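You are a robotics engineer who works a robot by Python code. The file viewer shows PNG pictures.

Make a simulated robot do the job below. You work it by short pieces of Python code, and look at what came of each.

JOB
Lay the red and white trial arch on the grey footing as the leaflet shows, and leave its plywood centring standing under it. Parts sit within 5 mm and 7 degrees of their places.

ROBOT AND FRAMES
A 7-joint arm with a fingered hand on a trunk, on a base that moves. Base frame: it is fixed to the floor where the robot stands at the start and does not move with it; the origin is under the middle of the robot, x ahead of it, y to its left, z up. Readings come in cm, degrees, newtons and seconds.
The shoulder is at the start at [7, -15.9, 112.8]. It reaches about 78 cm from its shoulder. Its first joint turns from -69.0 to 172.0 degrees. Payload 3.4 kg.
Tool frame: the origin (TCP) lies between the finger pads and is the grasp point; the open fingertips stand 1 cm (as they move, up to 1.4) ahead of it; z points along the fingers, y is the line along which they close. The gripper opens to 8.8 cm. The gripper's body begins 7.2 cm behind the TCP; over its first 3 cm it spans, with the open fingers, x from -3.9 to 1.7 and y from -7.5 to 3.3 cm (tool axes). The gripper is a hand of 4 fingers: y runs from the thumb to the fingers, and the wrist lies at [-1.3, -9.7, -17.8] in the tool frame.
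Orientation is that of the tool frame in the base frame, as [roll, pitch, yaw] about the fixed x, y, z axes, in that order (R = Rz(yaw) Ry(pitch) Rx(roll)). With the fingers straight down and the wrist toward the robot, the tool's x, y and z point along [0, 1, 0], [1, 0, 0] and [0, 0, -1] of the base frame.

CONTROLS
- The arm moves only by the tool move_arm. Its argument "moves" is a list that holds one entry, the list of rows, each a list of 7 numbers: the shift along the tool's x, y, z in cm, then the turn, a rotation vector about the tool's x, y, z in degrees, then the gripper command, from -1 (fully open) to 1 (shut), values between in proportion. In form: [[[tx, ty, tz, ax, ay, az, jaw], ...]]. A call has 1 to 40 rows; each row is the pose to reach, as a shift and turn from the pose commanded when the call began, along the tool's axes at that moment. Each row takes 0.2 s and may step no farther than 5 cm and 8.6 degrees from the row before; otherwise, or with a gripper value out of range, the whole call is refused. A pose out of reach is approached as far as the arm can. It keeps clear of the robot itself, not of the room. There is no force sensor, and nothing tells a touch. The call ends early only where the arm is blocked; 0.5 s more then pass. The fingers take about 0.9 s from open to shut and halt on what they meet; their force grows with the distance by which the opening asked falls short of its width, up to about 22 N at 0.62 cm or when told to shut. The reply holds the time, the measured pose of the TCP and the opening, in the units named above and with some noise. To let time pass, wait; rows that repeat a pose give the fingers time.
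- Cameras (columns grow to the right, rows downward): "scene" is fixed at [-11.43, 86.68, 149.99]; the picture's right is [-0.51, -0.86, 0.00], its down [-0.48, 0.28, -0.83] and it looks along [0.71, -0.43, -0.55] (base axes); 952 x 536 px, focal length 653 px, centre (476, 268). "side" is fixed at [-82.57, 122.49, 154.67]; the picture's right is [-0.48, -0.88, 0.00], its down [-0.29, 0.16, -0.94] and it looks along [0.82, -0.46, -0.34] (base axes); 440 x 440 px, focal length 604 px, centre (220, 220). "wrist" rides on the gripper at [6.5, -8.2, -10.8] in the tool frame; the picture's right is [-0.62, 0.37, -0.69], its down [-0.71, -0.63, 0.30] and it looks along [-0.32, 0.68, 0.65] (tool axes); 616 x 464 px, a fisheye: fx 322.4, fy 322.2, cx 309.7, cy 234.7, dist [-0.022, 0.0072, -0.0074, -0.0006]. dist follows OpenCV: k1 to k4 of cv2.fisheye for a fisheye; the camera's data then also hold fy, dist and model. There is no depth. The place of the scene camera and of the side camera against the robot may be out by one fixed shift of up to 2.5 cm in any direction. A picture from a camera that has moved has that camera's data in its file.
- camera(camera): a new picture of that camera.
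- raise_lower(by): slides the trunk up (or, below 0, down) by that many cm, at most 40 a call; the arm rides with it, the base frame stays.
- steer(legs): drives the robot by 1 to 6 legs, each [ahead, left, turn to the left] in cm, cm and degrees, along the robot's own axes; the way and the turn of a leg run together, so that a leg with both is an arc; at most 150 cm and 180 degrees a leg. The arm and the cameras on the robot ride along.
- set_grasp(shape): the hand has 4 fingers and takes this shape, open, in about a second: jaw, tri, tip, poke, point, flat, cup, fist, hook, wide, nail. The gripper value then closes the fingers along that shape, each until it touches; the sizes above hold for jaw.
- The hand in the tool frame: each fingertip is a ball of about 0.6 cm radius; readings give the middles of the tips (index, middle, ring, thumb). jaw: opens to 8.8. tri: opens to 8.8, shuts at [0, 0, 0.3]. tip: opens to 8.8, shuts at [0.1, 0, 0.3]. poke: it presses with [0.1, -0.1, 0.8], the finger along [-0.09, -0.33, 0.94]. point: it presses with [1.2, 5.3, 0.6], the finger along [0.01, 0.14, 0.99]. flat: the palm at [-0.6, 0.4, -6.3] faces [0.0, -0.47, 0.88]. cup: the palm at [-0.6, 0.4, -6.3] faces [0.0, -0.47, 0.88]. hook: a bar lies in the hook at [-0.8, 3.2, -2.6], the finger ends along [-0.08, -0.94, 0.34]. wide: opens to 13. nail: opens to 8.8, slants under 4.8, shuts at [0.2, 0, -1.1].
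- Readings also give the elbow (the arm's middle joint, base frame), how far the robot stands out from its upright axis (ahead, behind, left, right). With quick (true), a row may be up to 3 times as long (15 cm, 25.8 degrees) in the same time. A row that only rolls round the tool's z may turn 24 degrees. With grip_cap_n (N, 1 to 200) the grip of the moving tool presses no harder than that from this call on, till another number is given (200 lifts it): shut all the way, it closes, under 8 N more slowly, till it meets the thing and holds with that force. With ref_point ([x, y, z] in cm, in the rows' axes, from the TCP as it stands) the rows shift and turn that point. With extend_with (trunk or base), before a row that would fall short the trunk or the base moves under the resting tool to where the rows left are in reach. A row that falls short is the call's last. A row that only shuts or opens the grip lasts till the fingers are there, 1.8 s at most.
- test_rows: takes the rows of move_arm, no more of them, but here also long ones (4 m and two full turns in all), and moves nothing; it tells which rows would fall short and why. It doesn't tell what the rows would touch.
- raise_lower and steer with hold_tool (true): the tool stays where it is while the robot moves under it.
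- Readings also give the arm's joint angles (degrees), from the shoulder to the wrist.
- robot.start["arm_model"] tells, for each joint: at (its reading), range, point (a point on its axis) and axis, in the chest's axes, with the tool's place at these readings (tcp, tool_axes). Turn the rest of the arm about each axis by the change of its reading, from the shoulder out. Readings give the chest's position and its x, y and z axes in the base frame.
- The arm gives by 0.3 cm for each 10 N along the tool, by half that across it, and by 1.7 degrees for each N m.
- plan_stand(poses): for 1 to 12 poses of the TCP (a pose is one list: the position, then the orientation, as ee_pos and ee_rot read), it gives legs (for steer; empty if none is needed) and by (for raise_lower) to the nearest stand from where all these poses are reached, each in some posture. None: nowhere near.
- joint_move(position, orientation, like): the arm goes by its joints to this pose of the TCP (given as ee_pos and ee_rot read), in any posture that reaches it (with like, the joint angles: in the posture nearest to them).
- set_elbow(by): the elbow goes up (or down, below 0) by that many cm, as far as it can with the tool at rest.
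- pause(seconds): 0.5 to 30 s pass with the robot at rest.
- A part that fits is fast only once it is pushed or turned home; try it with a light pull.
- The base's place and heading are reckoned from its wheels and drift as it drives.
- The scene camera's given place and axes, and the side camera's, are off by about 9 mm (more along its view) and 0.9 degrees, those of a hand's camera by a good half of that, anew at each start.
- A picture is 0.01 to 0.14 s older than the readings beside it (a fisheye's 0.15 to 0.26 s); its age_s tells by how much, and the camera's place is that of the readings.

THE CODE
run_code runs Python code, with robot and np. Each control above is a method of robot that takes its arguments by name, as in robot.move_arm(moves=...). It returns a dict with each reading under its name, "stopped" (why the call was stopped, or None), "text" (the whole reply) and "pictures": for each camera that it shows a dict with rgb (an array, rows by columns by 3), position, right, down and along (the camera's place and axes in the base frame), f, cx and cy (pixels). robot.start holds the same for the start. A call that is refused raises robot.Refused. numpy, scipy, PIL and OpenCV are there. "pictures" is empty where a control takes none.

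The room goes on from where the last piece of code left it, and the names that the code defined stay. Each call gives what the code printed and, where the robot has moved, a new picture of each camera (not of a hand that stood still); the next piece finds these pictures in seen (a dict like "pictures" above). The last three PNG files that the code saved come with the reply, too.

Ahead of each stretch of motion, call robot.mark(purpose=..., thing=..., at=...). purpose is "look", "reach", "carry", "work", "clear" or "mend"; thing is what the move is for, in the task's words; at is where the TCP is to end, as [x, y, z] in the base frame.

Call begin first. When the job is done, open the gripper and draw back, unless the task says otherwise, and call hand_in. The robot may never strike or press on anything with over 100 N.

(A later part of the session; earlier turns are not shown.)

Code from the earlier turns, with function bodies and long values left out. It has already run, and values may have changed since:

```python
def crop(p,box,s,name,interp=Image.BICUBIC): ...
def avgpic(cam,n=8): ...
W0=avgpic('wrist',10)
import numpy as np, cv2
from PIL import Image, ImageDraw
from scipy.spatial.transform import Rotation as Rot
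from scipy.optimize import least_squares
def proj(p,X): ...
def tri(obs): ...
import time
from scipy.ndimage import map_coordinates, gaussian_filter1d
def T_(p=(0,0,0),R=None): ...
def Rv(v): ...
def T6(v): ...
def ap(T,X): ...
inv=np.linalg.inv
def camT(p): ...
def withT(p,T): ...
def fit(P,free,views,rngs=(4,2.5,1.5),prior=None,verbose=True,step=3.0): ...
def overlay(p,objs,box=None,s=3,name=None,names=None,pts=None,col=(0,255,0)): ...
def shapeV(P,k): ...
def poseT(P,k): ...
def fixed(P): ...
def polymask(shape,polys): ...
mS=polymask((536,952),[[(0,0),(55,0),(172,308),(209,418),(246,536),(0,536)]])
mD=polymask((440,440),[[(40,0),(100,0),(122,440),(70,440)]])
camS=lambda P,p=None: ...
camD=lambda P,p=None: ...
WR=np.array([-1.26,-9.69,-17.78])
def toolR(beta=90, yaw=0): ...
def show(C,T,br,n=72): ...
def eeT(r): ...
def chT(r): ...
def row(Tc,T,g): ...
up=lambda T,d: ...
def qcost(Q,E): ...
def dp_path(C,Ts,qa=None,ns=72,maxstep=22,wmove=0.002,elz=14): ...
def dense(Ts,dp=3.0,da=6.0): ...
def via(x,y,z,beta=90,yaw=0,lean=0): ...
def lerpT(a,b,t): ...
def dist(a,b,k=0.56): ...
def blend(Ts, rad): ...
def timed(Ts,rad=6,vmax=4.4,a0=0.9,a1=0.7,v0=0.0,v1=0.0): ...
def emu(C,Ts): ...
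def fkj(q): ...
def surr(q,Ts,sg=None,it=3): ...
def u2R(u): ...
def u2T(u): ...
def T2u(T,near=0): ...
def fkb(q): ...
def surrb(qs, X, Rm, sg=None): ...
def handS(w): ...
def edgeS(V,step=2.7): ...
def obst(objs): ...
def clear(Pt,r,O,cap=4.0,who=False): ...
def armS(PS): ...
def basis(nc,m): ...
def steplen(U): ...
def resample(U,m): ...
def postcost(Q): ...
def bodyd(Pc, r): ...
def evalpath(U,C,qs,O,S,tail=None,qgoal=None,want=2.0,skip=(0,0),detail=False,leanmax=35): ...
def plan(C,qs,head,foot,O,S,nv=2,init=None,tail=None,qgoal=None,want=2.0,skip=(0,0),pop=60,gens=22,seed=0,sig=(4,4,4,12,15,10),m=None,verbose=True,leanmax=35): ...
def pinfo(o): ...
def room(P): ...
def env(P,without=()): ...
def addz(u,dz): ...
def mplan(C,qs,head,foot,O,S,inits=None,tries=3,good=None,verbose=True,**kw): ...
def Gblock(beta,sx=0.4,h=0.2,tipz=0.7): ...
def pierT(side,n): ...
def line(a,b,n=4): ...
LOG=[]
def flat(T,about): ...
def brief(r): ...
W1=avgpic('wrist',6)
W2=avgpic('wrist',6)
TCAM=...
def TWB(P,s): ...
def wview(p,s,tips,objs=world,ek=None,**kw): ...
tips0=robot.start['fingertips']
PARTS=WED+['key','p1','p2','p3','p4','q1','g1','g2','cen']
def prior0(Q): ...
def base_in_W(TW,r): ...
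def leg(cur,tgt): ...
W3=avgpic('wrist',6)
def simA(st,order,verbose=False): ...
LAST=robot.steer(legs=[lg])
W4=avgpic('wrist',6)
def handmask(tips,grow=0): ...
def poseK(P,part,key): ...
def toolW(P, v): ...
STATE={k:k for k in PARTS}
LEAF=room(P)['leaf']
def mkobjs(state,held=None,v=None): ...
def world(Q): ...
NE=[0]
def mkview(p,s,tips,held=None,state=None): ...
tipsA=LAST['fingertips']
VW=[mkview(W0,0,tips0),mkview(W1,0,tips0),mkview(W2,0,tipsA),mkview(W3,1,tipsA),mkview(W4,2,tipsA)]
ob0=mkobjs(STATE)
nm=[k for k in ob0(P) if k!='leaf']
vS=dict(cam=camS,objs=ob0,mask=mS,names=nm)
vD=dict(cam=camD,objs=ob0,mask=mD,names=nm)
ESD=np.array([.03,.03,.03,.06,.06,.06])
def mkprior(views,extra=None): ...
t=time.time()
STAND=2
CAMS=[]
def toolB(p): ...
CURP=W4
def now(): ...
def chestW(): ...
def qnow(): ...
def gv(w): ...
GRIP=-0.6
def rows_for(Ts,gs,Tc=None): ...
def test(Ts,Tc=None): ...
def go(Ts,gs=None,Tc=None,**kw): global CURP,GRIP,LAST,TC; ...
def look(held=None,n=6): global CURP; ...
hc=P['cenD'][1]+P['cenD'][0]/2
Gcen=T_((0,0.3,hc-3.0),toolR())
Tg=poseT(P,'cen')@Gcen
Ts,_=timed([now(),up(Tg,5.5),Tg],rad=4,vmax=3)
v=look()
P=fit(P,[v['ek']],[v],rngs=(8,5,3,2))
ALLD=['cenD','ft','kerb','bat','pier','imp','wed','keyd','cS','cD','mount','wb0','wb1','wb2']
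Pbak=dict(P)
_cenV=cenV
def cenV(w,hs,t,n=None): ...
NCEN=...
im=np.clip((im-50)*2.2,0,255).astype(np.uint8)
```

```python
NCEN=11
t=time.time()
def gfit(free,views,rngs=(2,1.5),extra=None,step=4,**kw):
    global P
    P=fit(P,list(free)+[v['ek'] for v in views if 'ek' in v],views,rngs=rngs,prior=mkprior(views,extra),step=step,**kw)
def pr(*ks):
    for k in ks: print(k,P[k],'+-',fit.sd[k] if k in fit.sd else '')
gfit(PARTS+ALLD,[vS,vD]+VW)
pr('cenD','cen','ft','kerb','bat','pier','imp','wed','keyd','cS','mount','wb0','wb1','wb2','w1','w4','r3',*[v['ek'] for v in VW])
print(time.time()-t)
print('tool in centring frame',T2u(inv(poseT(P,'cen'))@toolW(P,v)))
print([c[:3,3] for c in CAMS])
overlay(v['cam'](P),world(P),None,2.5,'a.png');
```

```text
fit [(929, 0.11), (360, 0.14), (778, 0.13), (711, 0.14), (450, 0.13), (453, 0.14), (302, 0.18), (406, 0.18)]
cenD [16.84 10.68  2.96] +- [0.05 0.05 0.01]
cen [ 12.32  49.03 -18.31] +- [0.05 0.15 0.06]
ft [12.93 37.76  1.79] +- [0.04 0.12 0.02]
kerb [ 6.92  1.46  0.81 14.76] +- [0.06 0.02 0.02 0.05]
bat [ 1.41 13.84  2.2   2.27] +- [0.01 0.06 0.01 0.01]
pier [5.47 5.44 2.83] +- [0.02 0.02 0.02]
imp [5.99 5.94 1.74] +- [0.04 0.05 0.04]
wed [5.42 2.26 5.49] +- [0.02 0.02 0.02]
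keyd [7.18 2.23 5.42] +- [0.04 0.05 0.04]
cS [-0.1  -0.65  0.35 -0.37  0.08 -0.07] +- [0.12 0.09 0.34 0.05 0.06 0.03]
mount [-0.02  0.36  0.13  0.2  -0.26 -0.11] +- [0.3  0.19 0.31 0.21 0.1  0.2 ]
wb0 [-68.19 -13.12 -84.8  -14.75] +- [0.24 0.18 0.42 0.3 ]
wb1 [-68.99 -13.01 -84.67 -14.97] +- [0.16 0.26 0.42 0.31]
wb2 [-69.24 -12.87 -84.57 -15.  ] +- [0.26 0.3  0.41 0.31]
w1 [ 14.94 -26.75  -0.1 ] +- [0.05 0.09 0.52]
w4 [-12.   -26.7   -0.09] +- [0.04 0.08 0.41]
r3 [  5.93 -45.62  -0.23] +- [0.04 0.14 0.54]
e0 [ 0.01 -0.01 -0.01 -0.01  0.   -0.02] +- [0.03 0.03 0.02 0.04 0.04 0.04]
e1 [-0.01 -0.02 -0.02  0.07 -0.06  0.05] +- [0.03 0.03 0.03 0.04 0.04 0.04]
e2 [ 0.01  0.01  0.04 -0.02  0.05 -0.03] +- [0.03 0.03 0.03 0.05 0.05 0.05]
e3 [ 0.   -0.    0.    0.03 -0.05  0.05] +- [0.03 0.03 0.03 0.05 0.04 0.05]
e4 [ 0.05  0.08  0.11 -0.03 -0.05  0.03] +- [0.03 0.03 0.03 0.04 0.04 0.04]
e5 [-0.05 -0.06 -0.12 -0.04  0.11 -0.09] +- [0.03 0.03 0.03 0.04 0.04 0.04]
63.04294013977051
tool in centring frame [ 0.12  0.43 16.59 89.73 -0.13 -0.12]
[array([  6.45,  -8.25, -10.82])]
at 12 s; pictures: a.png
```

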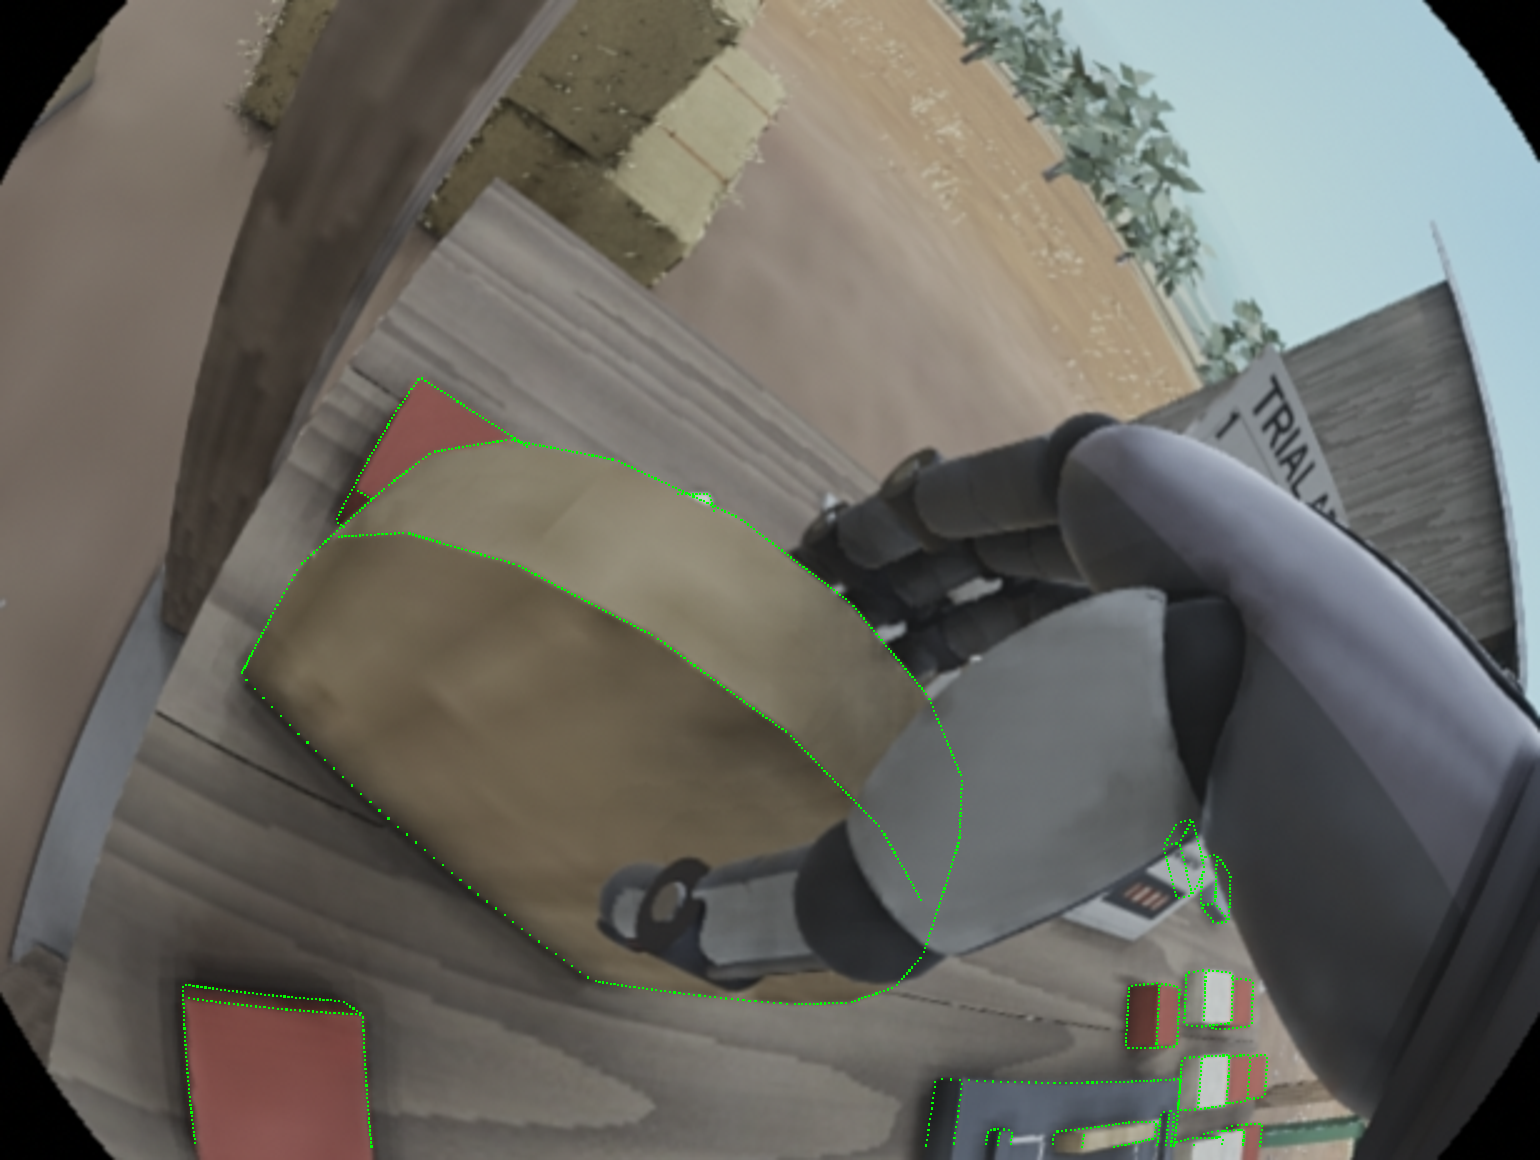

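```python
ESD=np.array([.08,.08,.08,.12,.12,.12])
CHAIN=eeT(LAST); PAIRS=[(CHAIN.copy(),eeT(LAST)),(CHAIN.copy(),toolB(CURP))]
def cmdB():
    c=np.mean([a[:3,3] for a,b in PAIRS],0)
    def X(x): return T_(c+x[:3],Rv(x[3:]))@T_(-c)
    def f(x):
        r=[]
        for a,b in PAIRS[-40:]:
            e=inv(X(x)@a)@b; r+=[e[:3,3]/0.1,np.degrees(Rot.from_matrix(e[:3,:3]).as_rotvec())/0.3]
        return np.concatenate(r)
    return X(least_squares(f,np.zeros(6),loss='soft_l1').x)@CHAIN
def cmdW(): return TWB(P,STAND)@cmdB()
def rechain():
    global CHAIN,PAIRS
    CHAIN=eeT(LAST); PAIRS=[(CHAIN.copy(),eeT(LAST)),(CHAIN.copy(),toolB(CURP))]
def test(Ts,Tc=None):
    if len(Ts)>40: Ts=[Ts[int(round(i))] for i in np.linspace(0,len(Ts)-1,40)]
    return robot.test_rows(moves=[rows_for(Ts,GRIP,cmdW() if Tc is None else Tc)])['text'].split('\n')[0][:260]
def go(Ts,gs=None,Tc=None,pair=True,**kw):
    global LAST,CURP,GRIP,TC,CHAIN
    gs=GRIP if gs is None else gs; gs=[gs]*len(Ts) if np.isscalar(gs) else list(gs)
    Tc=cmdW() if Tc is None else Tc; qs=qnow(); Ci=inv(chestW()); T0c=Tc
    for i in range(0,len(Ts),40):
        r=robot.move_arm(moves=[rows_for(Ts[i:i+40],gs[i:i+40],Tc)],**kw); Tn=Ts[min(i+39,len(Ts)-1)]; CHAIN=CHAIN@inv(Tc)@Tn; Tc=Tn; LAST=r
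        if r['stopped']: break
    TC=Tc; GRIP=gs[-1]
    CURP=r['pictures']['wrist'] if 'wrist' in r['pictures'] else robot.camera(camera='wrist')['pictures']['wrist']
    CAMS.append(inv(eeT(r))@camT(CURP)); e=inv(Ts[-1])@now()
    if r['stopped'] or 'short' in r['text']: print(r['text']); rechain()
    elif pair: PAIRS.extend([(CHAIN.copy(),eeT(r)),(CHAIN.copy(),toolB(CURP))])
    pred=surr(qs,[Ci@T for T in Ts])[0][-1]; LOG.append((qs,[Ci@T for T in Ts],qnow()))
    print('t',r['clock'],'rows',len(Ts),'W',T2u(now()),'w',r['gripper_width'],'q',r['joint angles'],'dq',np.int32(qnow()-pred),'err',e[:3,3],np.degrees(Rot.from_matrix(e[:3,:3]).as_rotvec()),'stopped',r['stopped'])
    return r
def timedU(U,vmax=4.3,a0=0.9,a1=0.7,v0=0.,v1=0.,q=None):
    U=np.array(U); Tm=[u2T(u) for u in U]; ds=np.array([max(dist(a,b),1e-6) for a,b in zip(Tm,Tm[1:])])
    if q is not None:   # slow down where a joint has to turn fast
        Ci=inv(chestW()); Qp=surr(q,[Ci@T for T in Tm],it=2)[0]; dq=np.abs(np.diff(Qp,axis=0)).max(1)
        ds=np.maximum(ds,gaussian_filter1d(dq,2.0)*vmax/16)
    s=np.r_[0,np.cumsum(ds)]; L=s[-1]; ss=np.linspace(0,L,2001); sm=(ss[1:]+ss[:-1])/2
    vv=np.minimum(vmax,np.minimum(np.sqrt(v0**2+2*a0*sm),np.sqrt(v1**2+2*a1*(L-sm)))); tt=np.r_[0,np.cumsum(np.diff(ss)/vv)]
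    n=int(np.ceil(tt[-1])); sk=np.interp(np.arange(1,n+1)*tt[-1]/n,tt,ss)
    return [u2T([np.interp(x,s,U[:,j]) for j in range(6)]) for x in sk]
def markW(purpose,thing,T): robot.mark(purpose=purpose,thing=thing,at=[round(float(x),1) for x in (inv(TWB(P,STAND))@T)[:3,3]])
_evalpath=evalpath; UPR=[0]
def evalpath(U,*a,**k):
    r=_evalpath(U,*a,**k)
    if UPR[0] and not isinstance(r,tuple): r=r+UPR[0]*(np.maximum(np.abs(U[...,3]-90)-5,0)**2).sum(1)
    return r
Gcen=T_((0,0.4,16.55),toolR()); Scen=np.vstack([handS(3),edgeS(ap(inv(Gcen),cenV(*P['cenD'],n=4)),4.5)])
a=T2u(cmdW()); b=T2u(T_((0,0,3.4))@Gcen); UPR[0]=0.05
o=mplan(chestW(),qnow(),[a,addz(a,2),addz(a,4.5)],[addz(b,2.0),b],env(P,['cen']),Scen,inits=[[[13,40,20,88,0,10],[12,12,20,95,12,5]],[[8,36,22,90,-10,10],[8,14,22,90,10,5]]],tries=6,tail=line(b,addz(b,-3.3),1),leanmax=10,gens=30,want=2.0)
UPR[0]=0
print(np.c_[o['U'],o['d']][::2]); print(np.int32(o['Q'][::2]))
Ts=timedU(o['curve'],vmax=3.8,a0=0.6,a1=0.5,q=qnow()); print(len(Ts),test(Ts+[up(Ts[-1],-3.3)]))
```

```text
cost 200 L 82 {'col': 0.8, 'arm': 0.0, 'body': 0.0, 'err': 0.1, 'lim': 23.6, 'end': 37.1, 'jv': 34.8, 'bend': 17.4, 'lean': 0.9} margin 4 arm 6.0 body 8.0 qend [ 165   33  -76  109   78  -35 -117]
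[[ 12.64  49.28  14.71  89.59 -18.37  -0.12  -0.11]
 [ 12.25  49.    18.54  89.4  -13.73   1.93   3.65]
 [ 11.39  48.41  18.15  88.99  -3.58   6.43   3.18]
 [ 10.53  47.7   17.5   88.65   6.57  10.76   2.55]
 [  9.7   45.54  17.    89.36  16.67  12.83   2.23]
 [  9.14  41.37  16.97  91.75  24.07  10.38   1.98]
 [  8.94  36.57  17.32  94.92  27.44   4.82   1.88]
 [  8.61  31.37  17.86  97.59  28.29  -0.74   2.17]
 [  7.72  25.61  18.53  98.71  26.6   -4.24   2.69]
 [  6.39  19.94  19.24  98.22  22.71  -5.41   2.73]
 [  4.84  14.72  19.95  96.58  17.43  -4.76   2.44]
 [  3.2    9.86  20.58  94.37  11.54  -3.18   2.21]
 [  1.56   5.    20.98  92.12   5.61  -1.55   2.22]
 [  0.     0.4   19.95  90.     0.     0.     1.2 ]]
[[ 124   28   35   95   79   61  -68]
 [ 130   30   35  100   78   61  -72]
 [ 133   34   31  109   66   56  -70]
 [ 135   39   28  116   51   51  -69]
 [ 139   47   22  122   40   45  -73]
 [ 150   53   10  124   42   36  -87]
 [ 161   49   -3  123   54   26 -102]
 [ 166   36  -16  121   72   12 -117]
 [ 154    7  -37  121   87  -21 -118]
 [ 155    9  -46  120   80  -25 -114]
 [ 157   13  -55  119   76  -29 -112]
 [ 159   16  -63  117   74  -33 -111]
 [ 161   21  -71  113   73  -37 -110]
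 [ 163   28  -78  109   74  -39 -110]]
26 every row is in reach
at 12 s; pictures: scene, wrist, side
```

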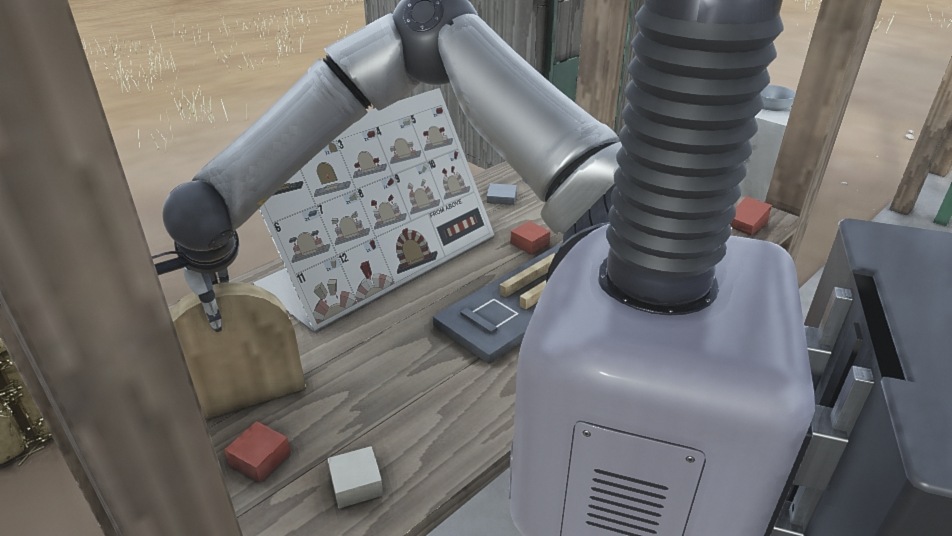

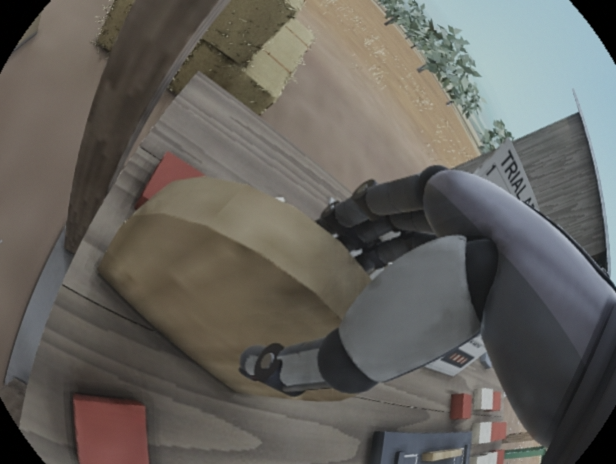

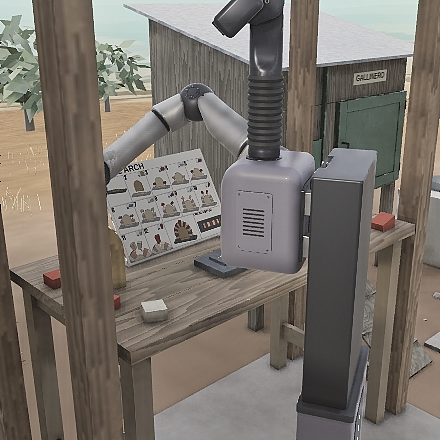

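```python
Tc=cmdW()
go([Tc],1.0,Tc=Tc,pair=False); print(LAST['fingertips'])
P['h_cen']=np.zeros(6); Gc0=inv(poseT(P,'cen'))@toolW(P,VW[-1])
v=look(('cen','h_cen',Gc0))
gfit(['h_cen'],[v],rngs=(8,5,3,2,1.5),step=3); pr('h_cen',v['ek'])
def held_pose(v): return toolW(P,v)@inv(T6(P[v['held'][1]])@v['held'][2])
def pose6(T): return np.r_[T[:3,3],Rot.from_matrix(T[:3,:3]).as_rotvec(degrees=True)]
print('centring in W',pose6(held_pose(v)),'tool in part',T2u(T6(P['h_cen'])@Gc0))
def ov(v,name='a.png',box=None,s=2.5): return overlay(v['cam'](P),v['objs'](P),box,s,name,names=v['names'])
ov(v);
```

```text
t 14.2 rows 1 W [ 12.61  49.3   14.74  89.61 -18.31  -0.11] w 2.02 q [124.2, 28.0, 35.3, 96.1, 79.1, 61.4, -68.3] dq [0 0 0 0 0 0 0] err [ 0.01 -0.03 -0.03] [-0.01 -0.02 -0.07] stopped None
[[0.51, 1.61, 0.33], [-0.87, 1.67, 0.34], [-2.29, 1.61, -0.02], [0.02, -2.0, 0.33]]
fit [(536, 0.19)]
h_cen [ 0.02 -0.19 -0.27 -0.6   2.82  0.07] +- [0.01 0.04 0.01 0.2  0.03 0.05]
e6 [-0.13  0.05  0.03 -0.06  0.09 -0.08] +- [0.02 0.03 0.02 0.05 0.05 0.03]
centring in W [ 12.33  49.14  -1.69   0.13  -2.9  -18.25] tool in part [ 0.96  0.42 16.29 90.33 -0.08 -2.94]
at 14 s; pictures: scene, wrist, side, a.png
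```

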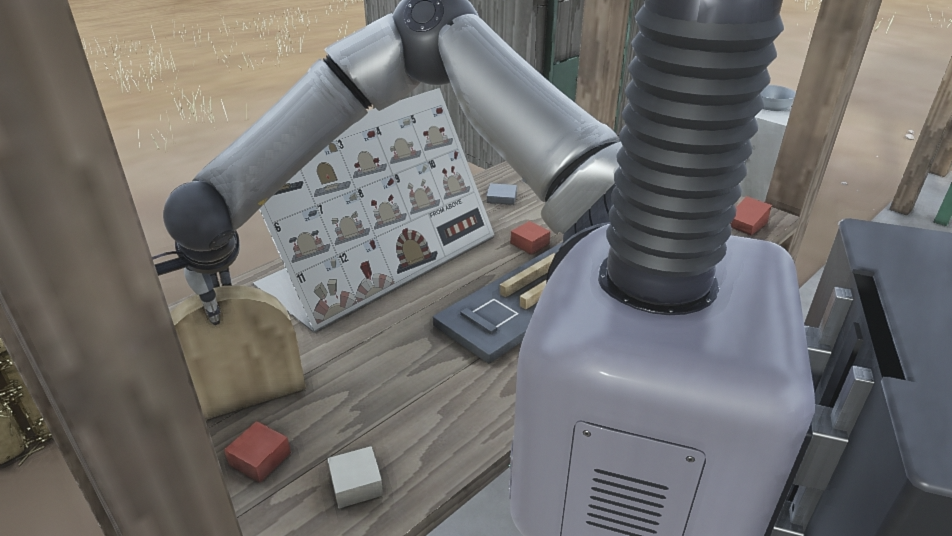

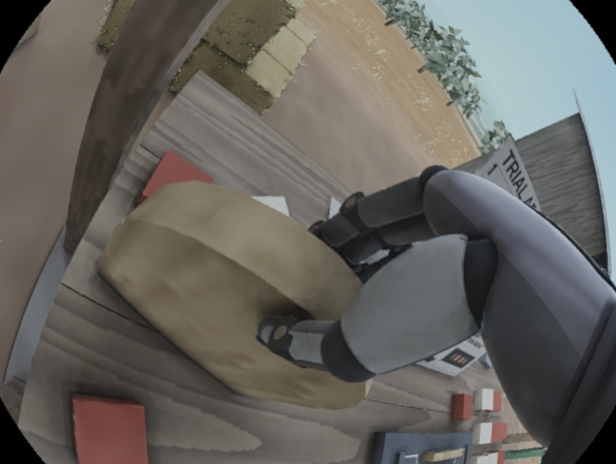

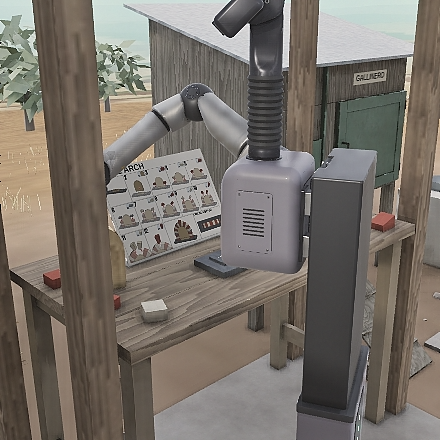

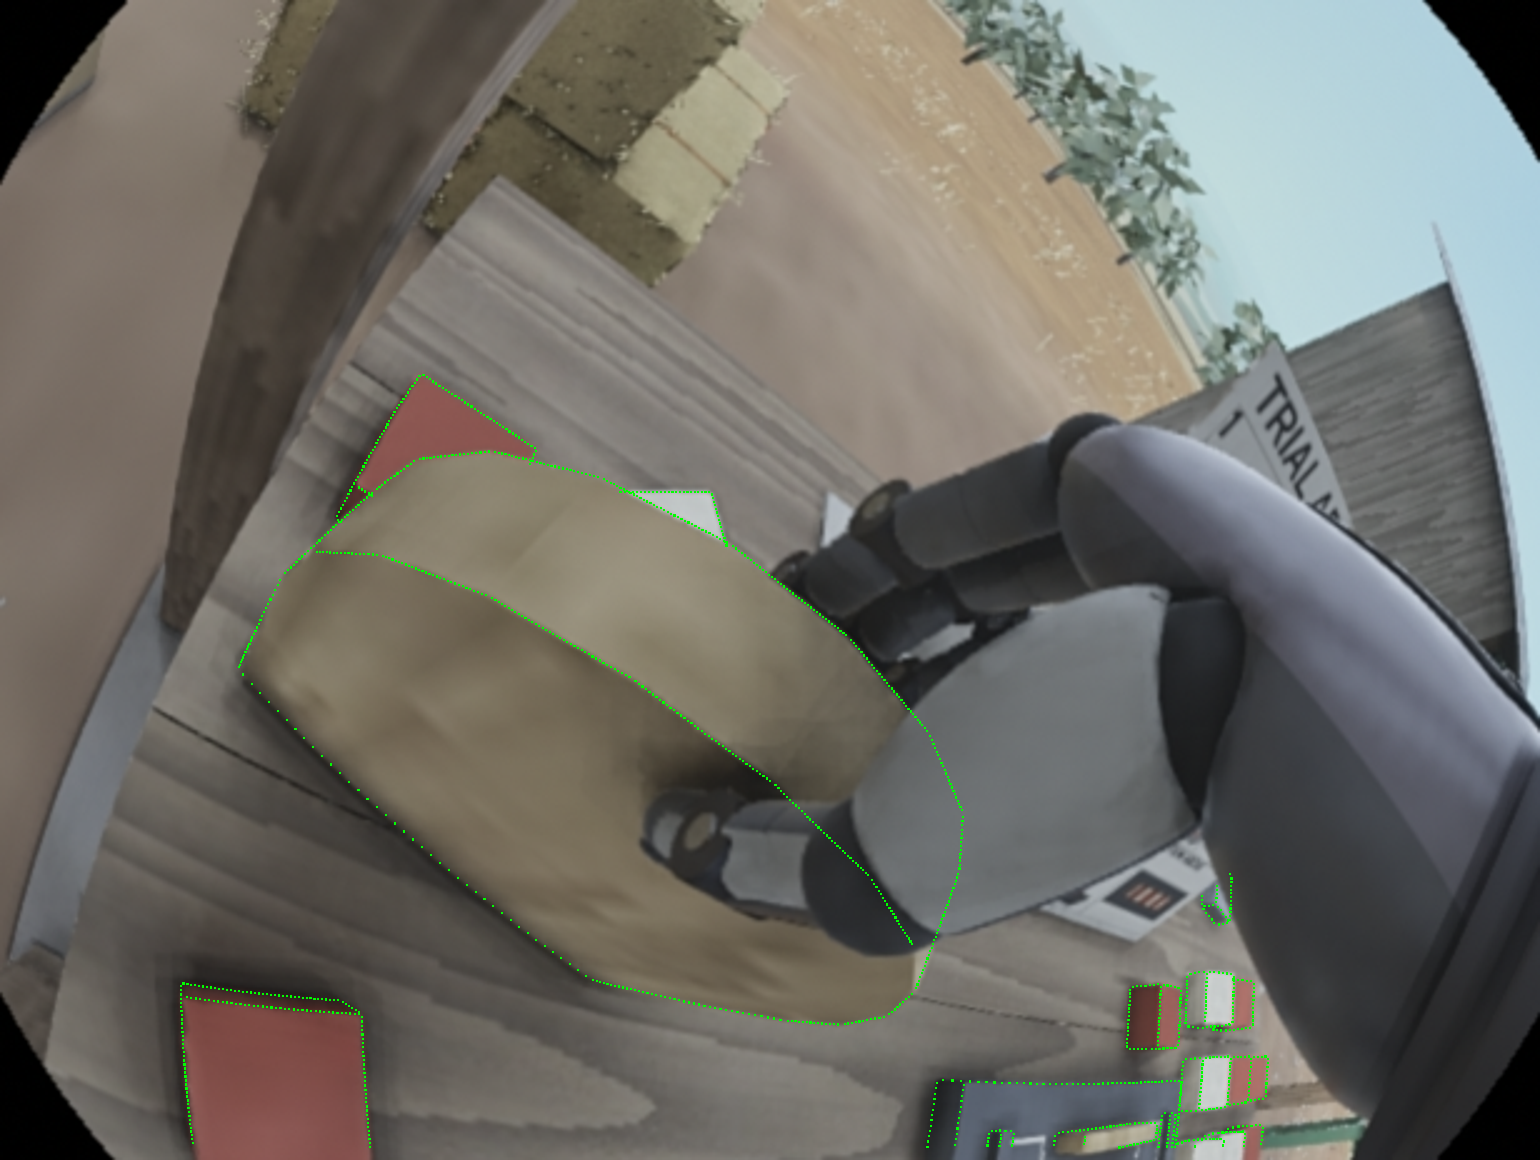

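```python
S6=avgpic('scene',6)
def drawtips(p,Tt,tips,box,s,objs=None):
    im=overlay(p,objs,box,s,None,names=['cen'] if 'cen' in objs else None) if objs else crop(p,box,s,'tmp.png'); d=ImageDraw.Draw(im)
    for tp in tips:
        X=ap(Tt,tp); u=(proj(p,X)-box[:2])*s; rr=0.6/np.linalg.norm(X-p['position'])*p['f']*s; d.ellipse([u[0]-rr,u[1]-rr,u[0]+rr,u[1]+rr],outline=(255,255,0))
    return im
def bright(p,g=1.8): q=dict(p); q['rgb']=np.clip(255*(p['rgb']/255.)**(1/g),0,255).astype(np.uint8); return q
drawtips(bright(camS(P,S6)),toolW(P,v),LAST['fingertips'],(165,250,265,345),12,v['objs'](P)).save('a.png')
drawtips(bright(v['cam'](P)),toolW(P,v),LAST['fingertips'],(230,170,450,400),5,v['objs'](P)).save('b.png')
v5=VW[-2]; drawtips(bright(v5['cam'](P)),toolW(P,v5),v5['tips'],(230,170,450,400),5,v5['objs'](P)).save('c.png'); print(v5['tips'])
```

```text
[[0.5, 3.62, 0.34], [-0.88, 3.6, 0.27], [-2.33, 3.65, -0.01], [0.02, -3.54, 0.3]]
at 14 s; pictures: a.png, b.png, c.png
```

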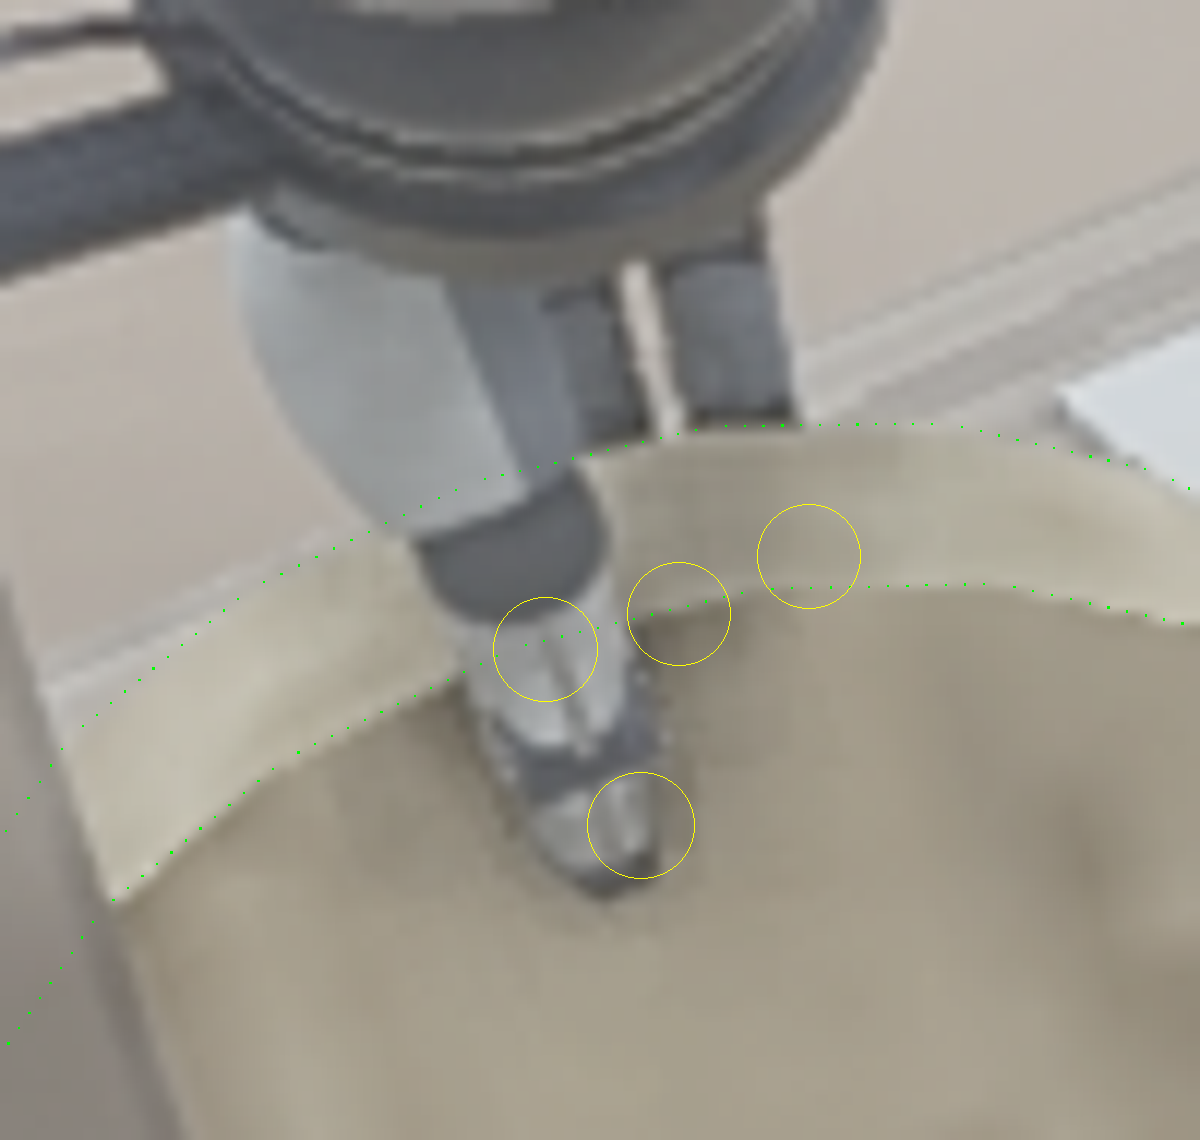

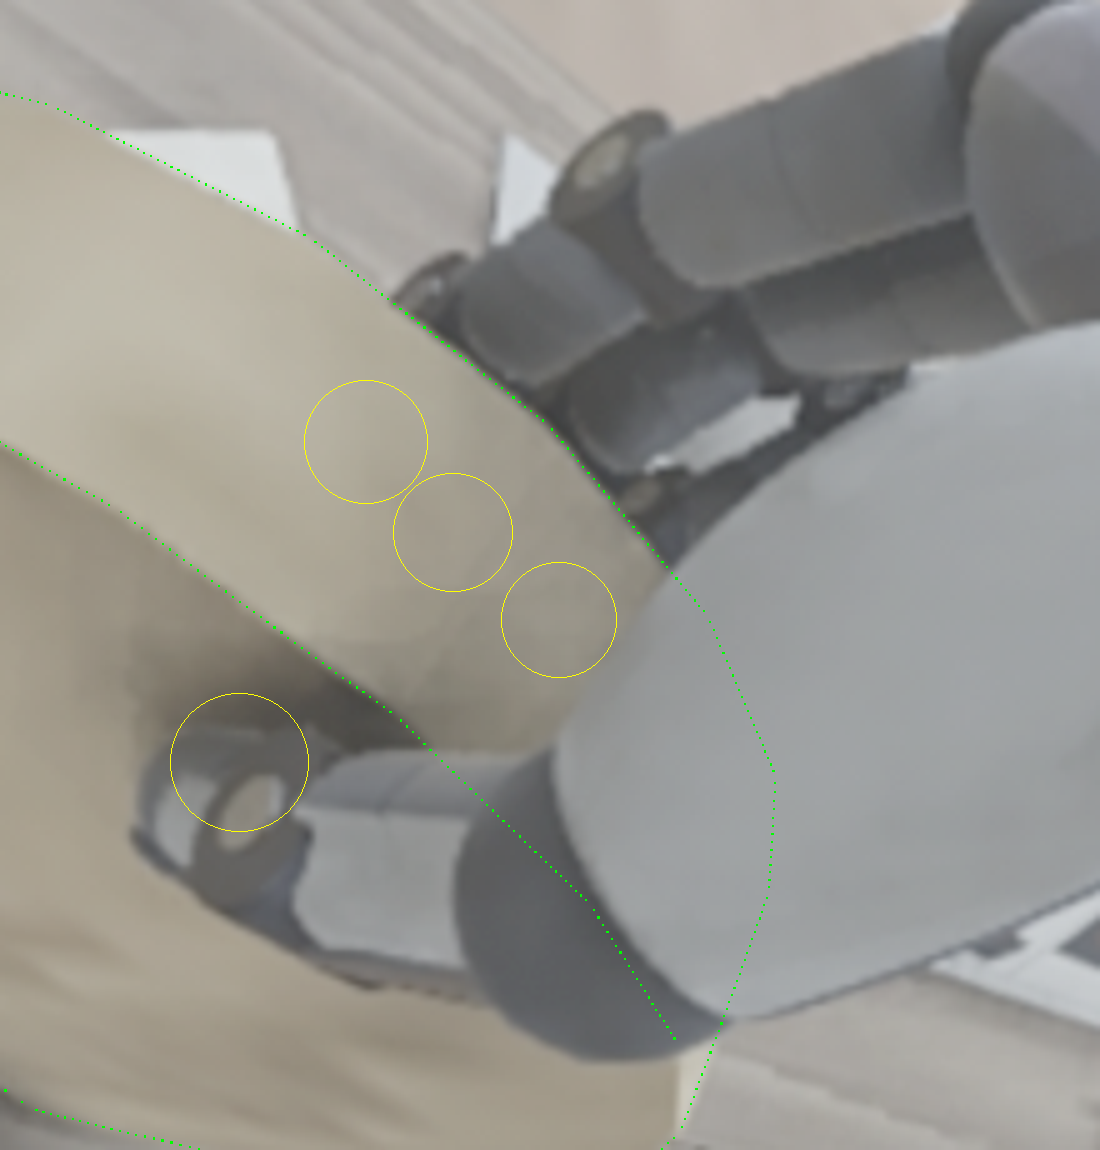

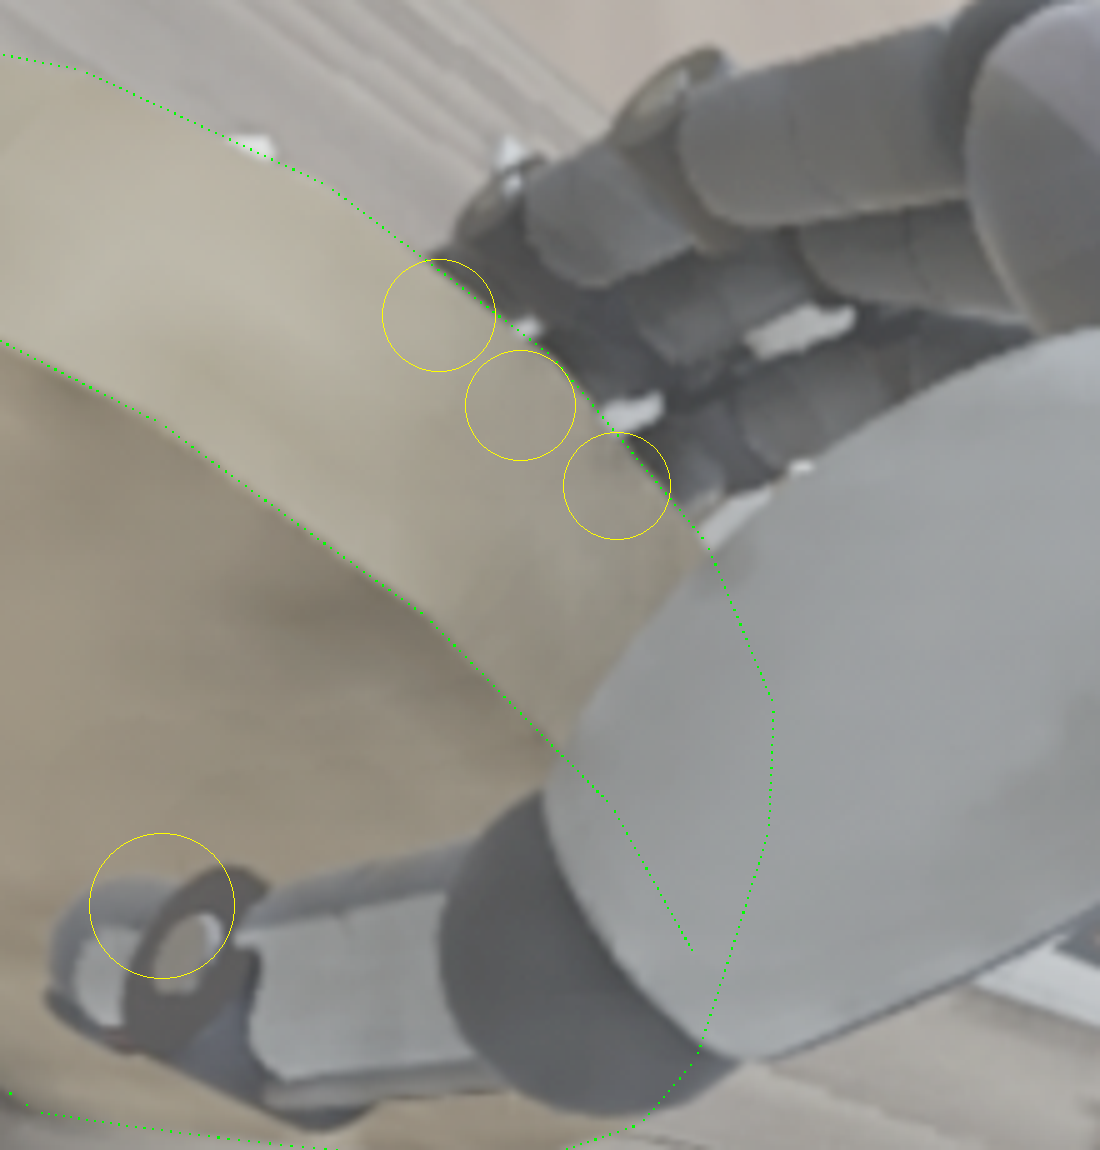

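```python
X,e=tri([(camS(P),np.array([165+597/12,250+838/12])),(v['cam'](P),np.array([230+205/5,170+800/5]))])
print('thumb in centring frame',ap(inv(held_pose(v)),X),'in tool',ap(inv(toolW(P,v)),X),e)
# the wrist ball in the scene and side views against the arm model
im=drawtips(bright(camS(P,S6),1.4),toolW(P,v),[WR],(140,160,280,345),7); d=ImageDraw.Draw(im)
p=camS(P); X=ap(toolW(P,v),WR); u=(proj(p,X)-(140,160))*7
for r_ in (3.5,4.0):
    rr=r_/np.linalg.norm(X-p['position'])*p['f']*7*1.08; d.ellipse([u[0]-rr,u[1]-rr,u[0]+rr,u[1]+rr],outline=(0,255,0))
im.save('a.png')
print((TCAM@T6(P['mount']))[:3,3])
```

```text
thumb in centring frame [-1.83  0.87 16.66] in tool [ 0.45 -2.81 -0.23] [array([ 0., -0.]), array([-0.1, -0. ])]
[  6.14  -8.33 -10.57]
at 14 s; pictures: tmp.png, a.png
```

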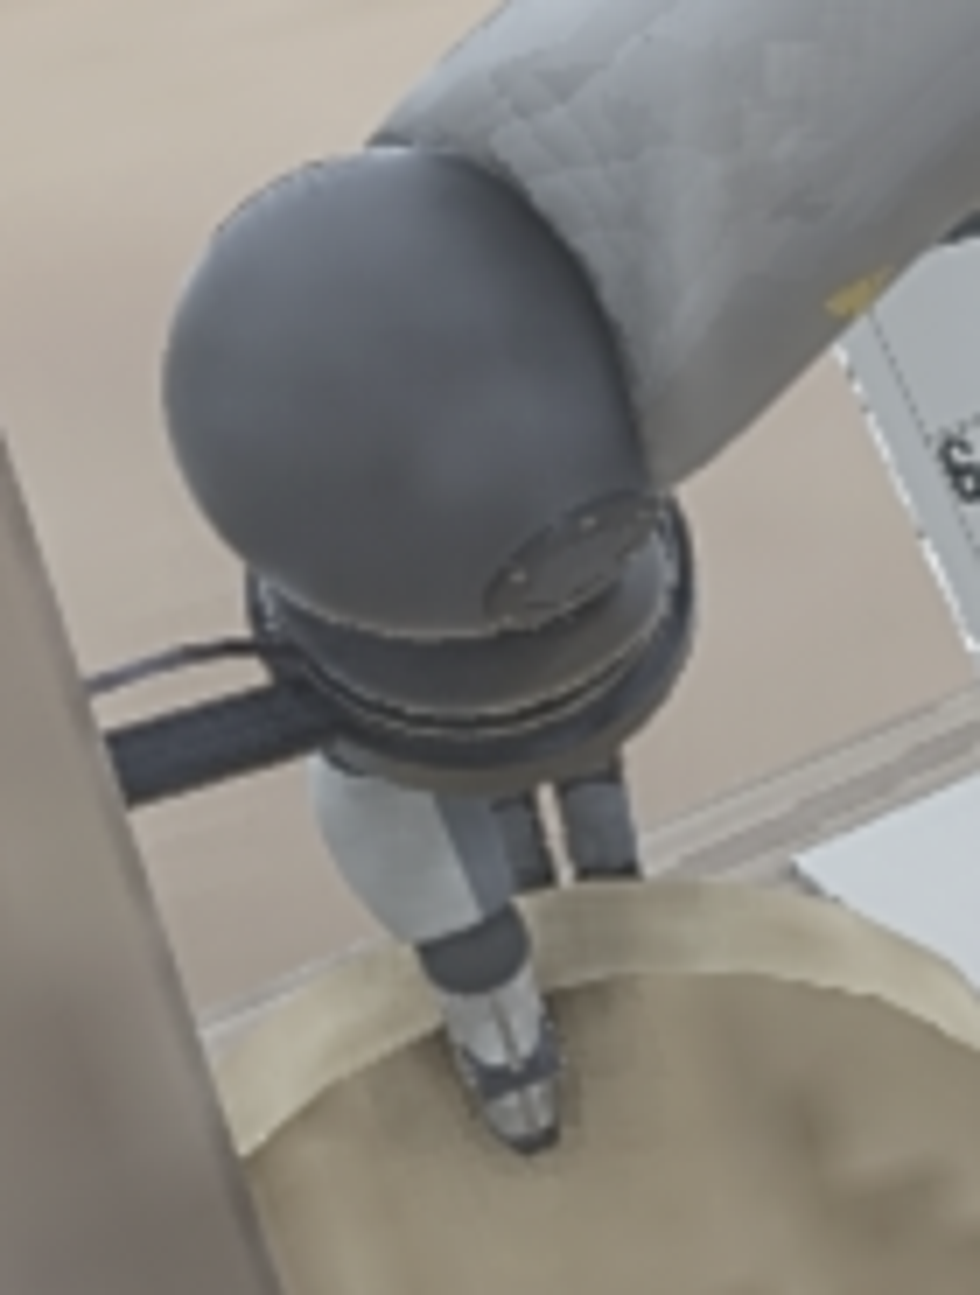

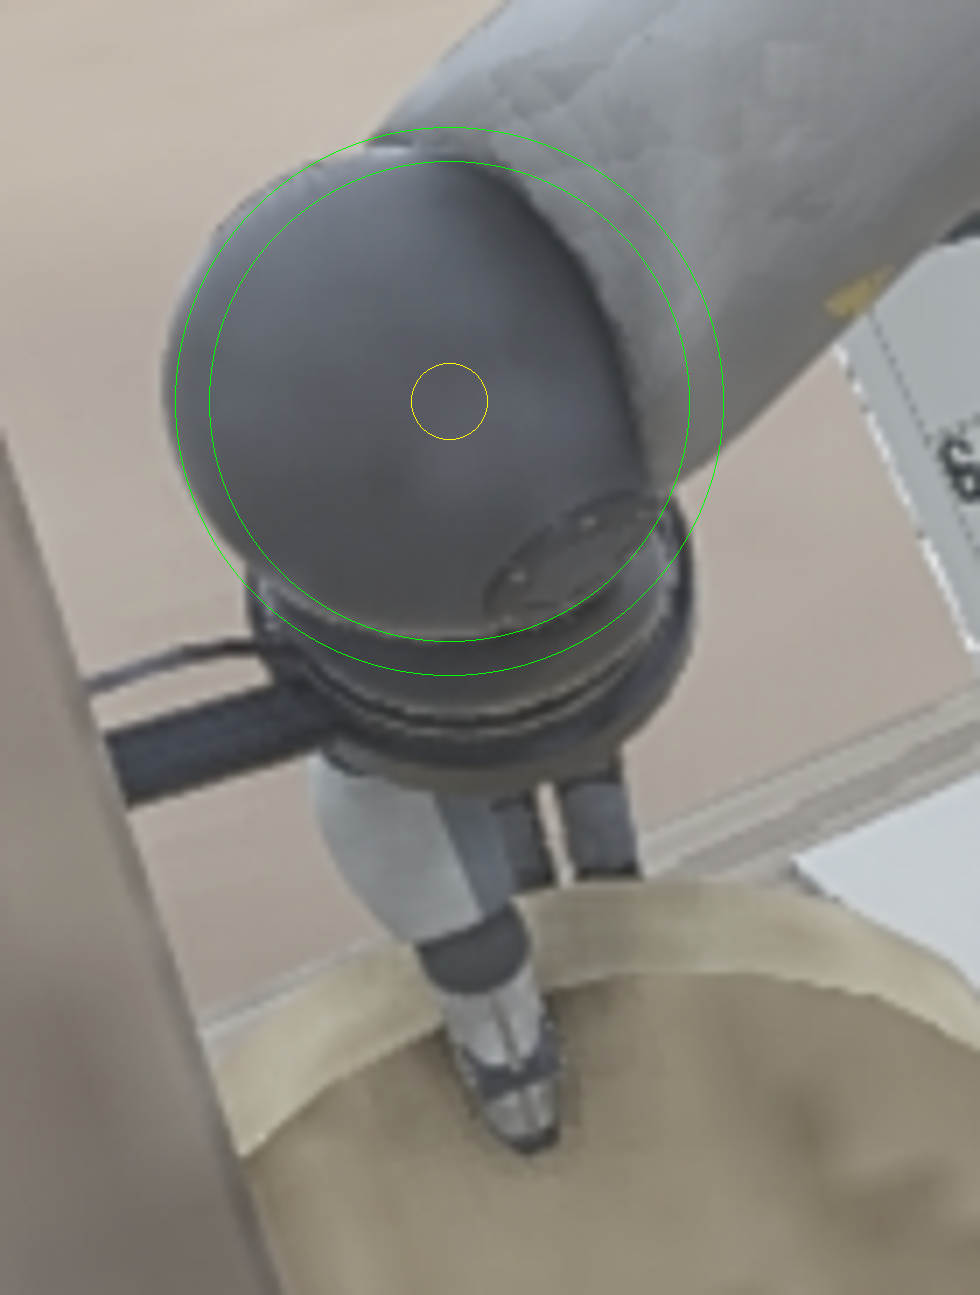

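```python
CAMPOS=np.array([5.68,-7.70,-10.05]); CAMSD=0.12
def mkprior(views,extra=None):
    def f(Q):
        r=[(ap(TCAM,Q['mount'][:3])-CAMPOS)*0.5/CAMSD,Q['mount'][3:]*0.5/0.5]+[Q[v['ek']]*0.5/ESD for v in views if 'ek' in v]
        if extra: r.append(extra(Q))
        return np.concatenate(r)
    return f
t=time.time()
old=toolW(P,v)
P['mount'][:3]=ap(inv(TCAM),CAMPOS)
# carry the change over to the stand offsets and the held pose so the edge search starts close
for s,vv in ((0,VW[0]),(1,VW[3]),(2,VW[5])):
    pass
def reseat(oldmount):
    for s in range(STAND+1):
        vs=[x for x in VW if x['s']==s]
        if vs: P['wb%d'%s][:3]+=np.mean([(TWB(P,s)@camT(x['p'])@T6(oldmount))[:3,3]-(TWB(P,s)@camT(x['p'])@T6(P['mount']))[:3,3] for x in vs],0)
om=P['mount'].copy(); om[:3]=[-0.02,0.36,0.13]; hp=old@inv(T6(P['h_cen'])@Gc0); reseat(om)
P['h_cen']=pose6(inv(hp)@toolW(P,v)@inv(Gc0))
P=fit(P,[x['ek'] for x in VW[:3]],VW[:3],rngs=(6,3))
gfit(PARTS+ALLD+['h_cen'],[vS,vD]+VW,rngs=(3,1.5),step=5)
pr('cenD','cen','ft','kerb','bat','pier','wed','mount','wb0','wb2','w1','w4','r3',*[x['ek'] for x in VW]); print((TCAM@T6(P['mount']))[:3,3],time.time()-t)
Gcen=T6(P['h_cen'])@Gc0; print('tool in part',T2u(Gcen))
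```

```text
fit [(1017, 0.13), (940, 0.15), (634, 0.13)]
fit [(735, 0.12), (270, 0.14), (638, 0.13), (593, 0.14), (350, 0.13), (362, 0.15), (239, 0.18), (328, 0.16), (339, 0.18)]
cenD [16.77 10.65  2.93] +- [0.08 0.06 0.02]
cen [ 12.25  48.76 -18.3 ] +- [0.06 0.22 0.07]
ft [12.85 37.53  1.81] +- [0.06 0.17 0.02]
kerb [ 6.88  1.44  0.8  14.67] +- [0.06 0.02 0.02 0.07]
bat [ 1.41 13.77  2.19  2.26] +- [0.01 0.08 0.02 0.01]
pier [5.43 5.41 2.83] +- [0.03 0.03 0.03]
wed [5.39 2.25 5.45] +- [0.03 0.03 0.03]
mount [ 0.1   0.47  1.01 -0.36 -0.07  0.36] +- [0.12 0.11 0.12 0.2  0.11 0.19]
wb0 [-68.39 -13.02 -84.49 -13.97] +- [0.2  0.25 0.23 0.28]
wb2 [-68.8  -13.59 -84.24 -14.26] +- [0.35 0.41 0.19 0.29]
w1 [ 14.87 -26.61  -0.02] +- [0.07 0.12 0.59]
w4 [-11.9  -26.59  -0.15] +- [0.06 0.12 0.44]
r3 [  5.92 -45.37  -0.2 ] +- [0.04 0.2  0.61]
e0 [ 0.03 -0.   -0.04 -0.05  0.   -0.02] +- [0.06 0.06 0.06 0.07 0.07 0.07]
e1 [-0.03 -0.01 -0.02  0.03 -0.05  0.04] +- [0.06 0.06 0.06 0.08 0.07 0.07]
e2 [-0.01 -0.01  0.05 -0.01 -0.05 -0.01] +- [0.07 0.07 0.07 0.08 0.1  0.08]
e3 [ 0.   -0.    0.    0.06 -0.04  0.09] +- [0.08 0.08 0.08 0.1  0.07 0.09]
e4 [ 0.08  0.15  0.16  0.01 -0.09  0.08] +- [0.06 0.05 0.06 0.07 0.06 0.07]
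e5 [-0.01 -0.12 -0.17 -0.01  0.13 -0.09] +- [0.05 0.05 0.05 0.07 0.06 0.06]
e6 [-0.08 -0.   -0.01 -0.04  0.1  -0.07] +- [0.05 0.05 0.05 0.08 0.07 0.07]
[  5.71  -7.75 -10.05] 98.96813821792603
tool in part [ 0.54  0.88 16.75 89.99  0.7  -2.92]
at 14 s; pictures: none, as the robot has not moved
```

```python
Scen=np.vstack([handS(3),edgeS(ap(inv(Gcen),cenV(*P['cenD'],n=4)),4.5)])
a=T2u(cmdW()); b=T2u(T_((0,0,3.5))@Gcen); UPR[0]=0.05
o=mplan(chestW(),qnow(),[a,addz(a,2),addz(a,5)],[addz(b,2.2),b],env(P,['cen']),Scen,inits=[o['V'],[[13,40,20,88,0,10],[12,12,20,95,12,5]]],tries=6,tail=line(b,addz(b,-3.5),1),leanmax=10,gens=30,want=2.3)
UPR[0]=0
print(np.c_[o['U'],o['d']][::2]); print(np.int32(o['Q'][::2]))
Ts=timedU(o['curve'],vmax=3.8,a0=0.6,a1=0.5,q=qnow()); res=test(Ts+[up(Ts[-1],-3.5)]); print(len(Ts),res)
if res.startswith('every') and o['terms']['col']<8:
    markW('carry','plywood centring',Gcen); go(Ts)
    P['h_cen2']=np.zeros(6); v=look(('cen','h_cen2',Gcen)); ov(v)
```

```text
cost 158 L 84 {'col': 0.5, 'arm': 0.0, 'body': 0.0, 'err': 0.0, 'lim': 13.7, 'end': 25.7, 'jv': 21.8, 'bend': 10.0, 'lean': 0.7} margin 7 arm 6.0 body 9.8 qend [ 163   32  -74  108   73  -34 -111]
[[ 12.28  49.61  15.03  89.59 -17.63  -0.12  -0.05]
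 [ 12.04  49.55  19.22  89.27 -14.93   0.98   4.  ]
 [ 11.28  49.36  19.13  88.22  -6.15   4.59   3.78]
 [ 10.53  49.17  18.63  87.17   2.61   8.17   3.17]
 [  9.82  48.56  18.05  86.4   11.47  11.32   2.57]
 [  9.38  46.28  17.6   86.84  19.95  12.31   2.23]
 [  9.42  42.34  17.47  88.81  25.67  10.14   2.3 ]
 [  9.79  37.94  17.58  91.51  28.33   6.1    2.36]
 [ 10.2   33.48  17.82  94.25  29.21   1.56   2.28]
 [ 10.16  28.67  18.2   96.28  28.76  -2.25   2.52]
 [  9.54  23.7   18.72  97.27  26.72  -4.87   2.95]
 [  8.37  18.9   19.34  97.13  23.21  -6.11   2.45]
 [  6.8   14.51  20.03  96.03  18.63  -6.1    2.36]
 [  4.99  10.51  20.71  94.33  13.46  -5.24   2.19]
 [  3.16   6.55  21.23  92.54   8.21  -4.29   2.46]
 [  1.32   2.57  21.3   90.75   2.93  -3.33   2.31]]
[[ 124   28   35   95   79   61  -68]
 [ 129   30   36   98   80   63  -73]
 [ 132   33   33  106   71   58  -72]
 [ 134   37   31  112   60   53  -70]
 [ 136   42   28  117   48   48  -70]
 [ 140   50   22  121   40   41  -77]
 [ 149   54   11  121   44   32  -90]
 [ 159   50   -1  120   55   23 -103]
 [ 162   39  -13  117   71   11 -115]
 [ 151   11  -32  115   85  -19 -114]
 [ 151   11  -40  114   77  -24 -109]
 [ 152   12  -47  113   73  -28 -106]
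 [ 153   14  -54  113   71  -31 -105]
 [ 156   17  -61  112   70  -34 -105]
 [ 158   20  -68  111   69  -36 -104]
 [ 160   24  -74  108   69  -39 -103]
 [ 163   32  -74  108   73  -34 -111]]
27 every row is in reach
t 20.0 rows 27 W [ 0.35  0.88 20.41 90.39  0.53 -3.22] w 1.94 q [151.8, 24.5, -78.4, 108.5, 79.3, -47.2, -107.9] dq [-13  -3  -2   0  13 -10  -5] err [-0.   -0.2  -0.15] [ 0.3  -0.39  0.17] stopped None
at 20 s; pictures: scene, wrist, side, a.png
```

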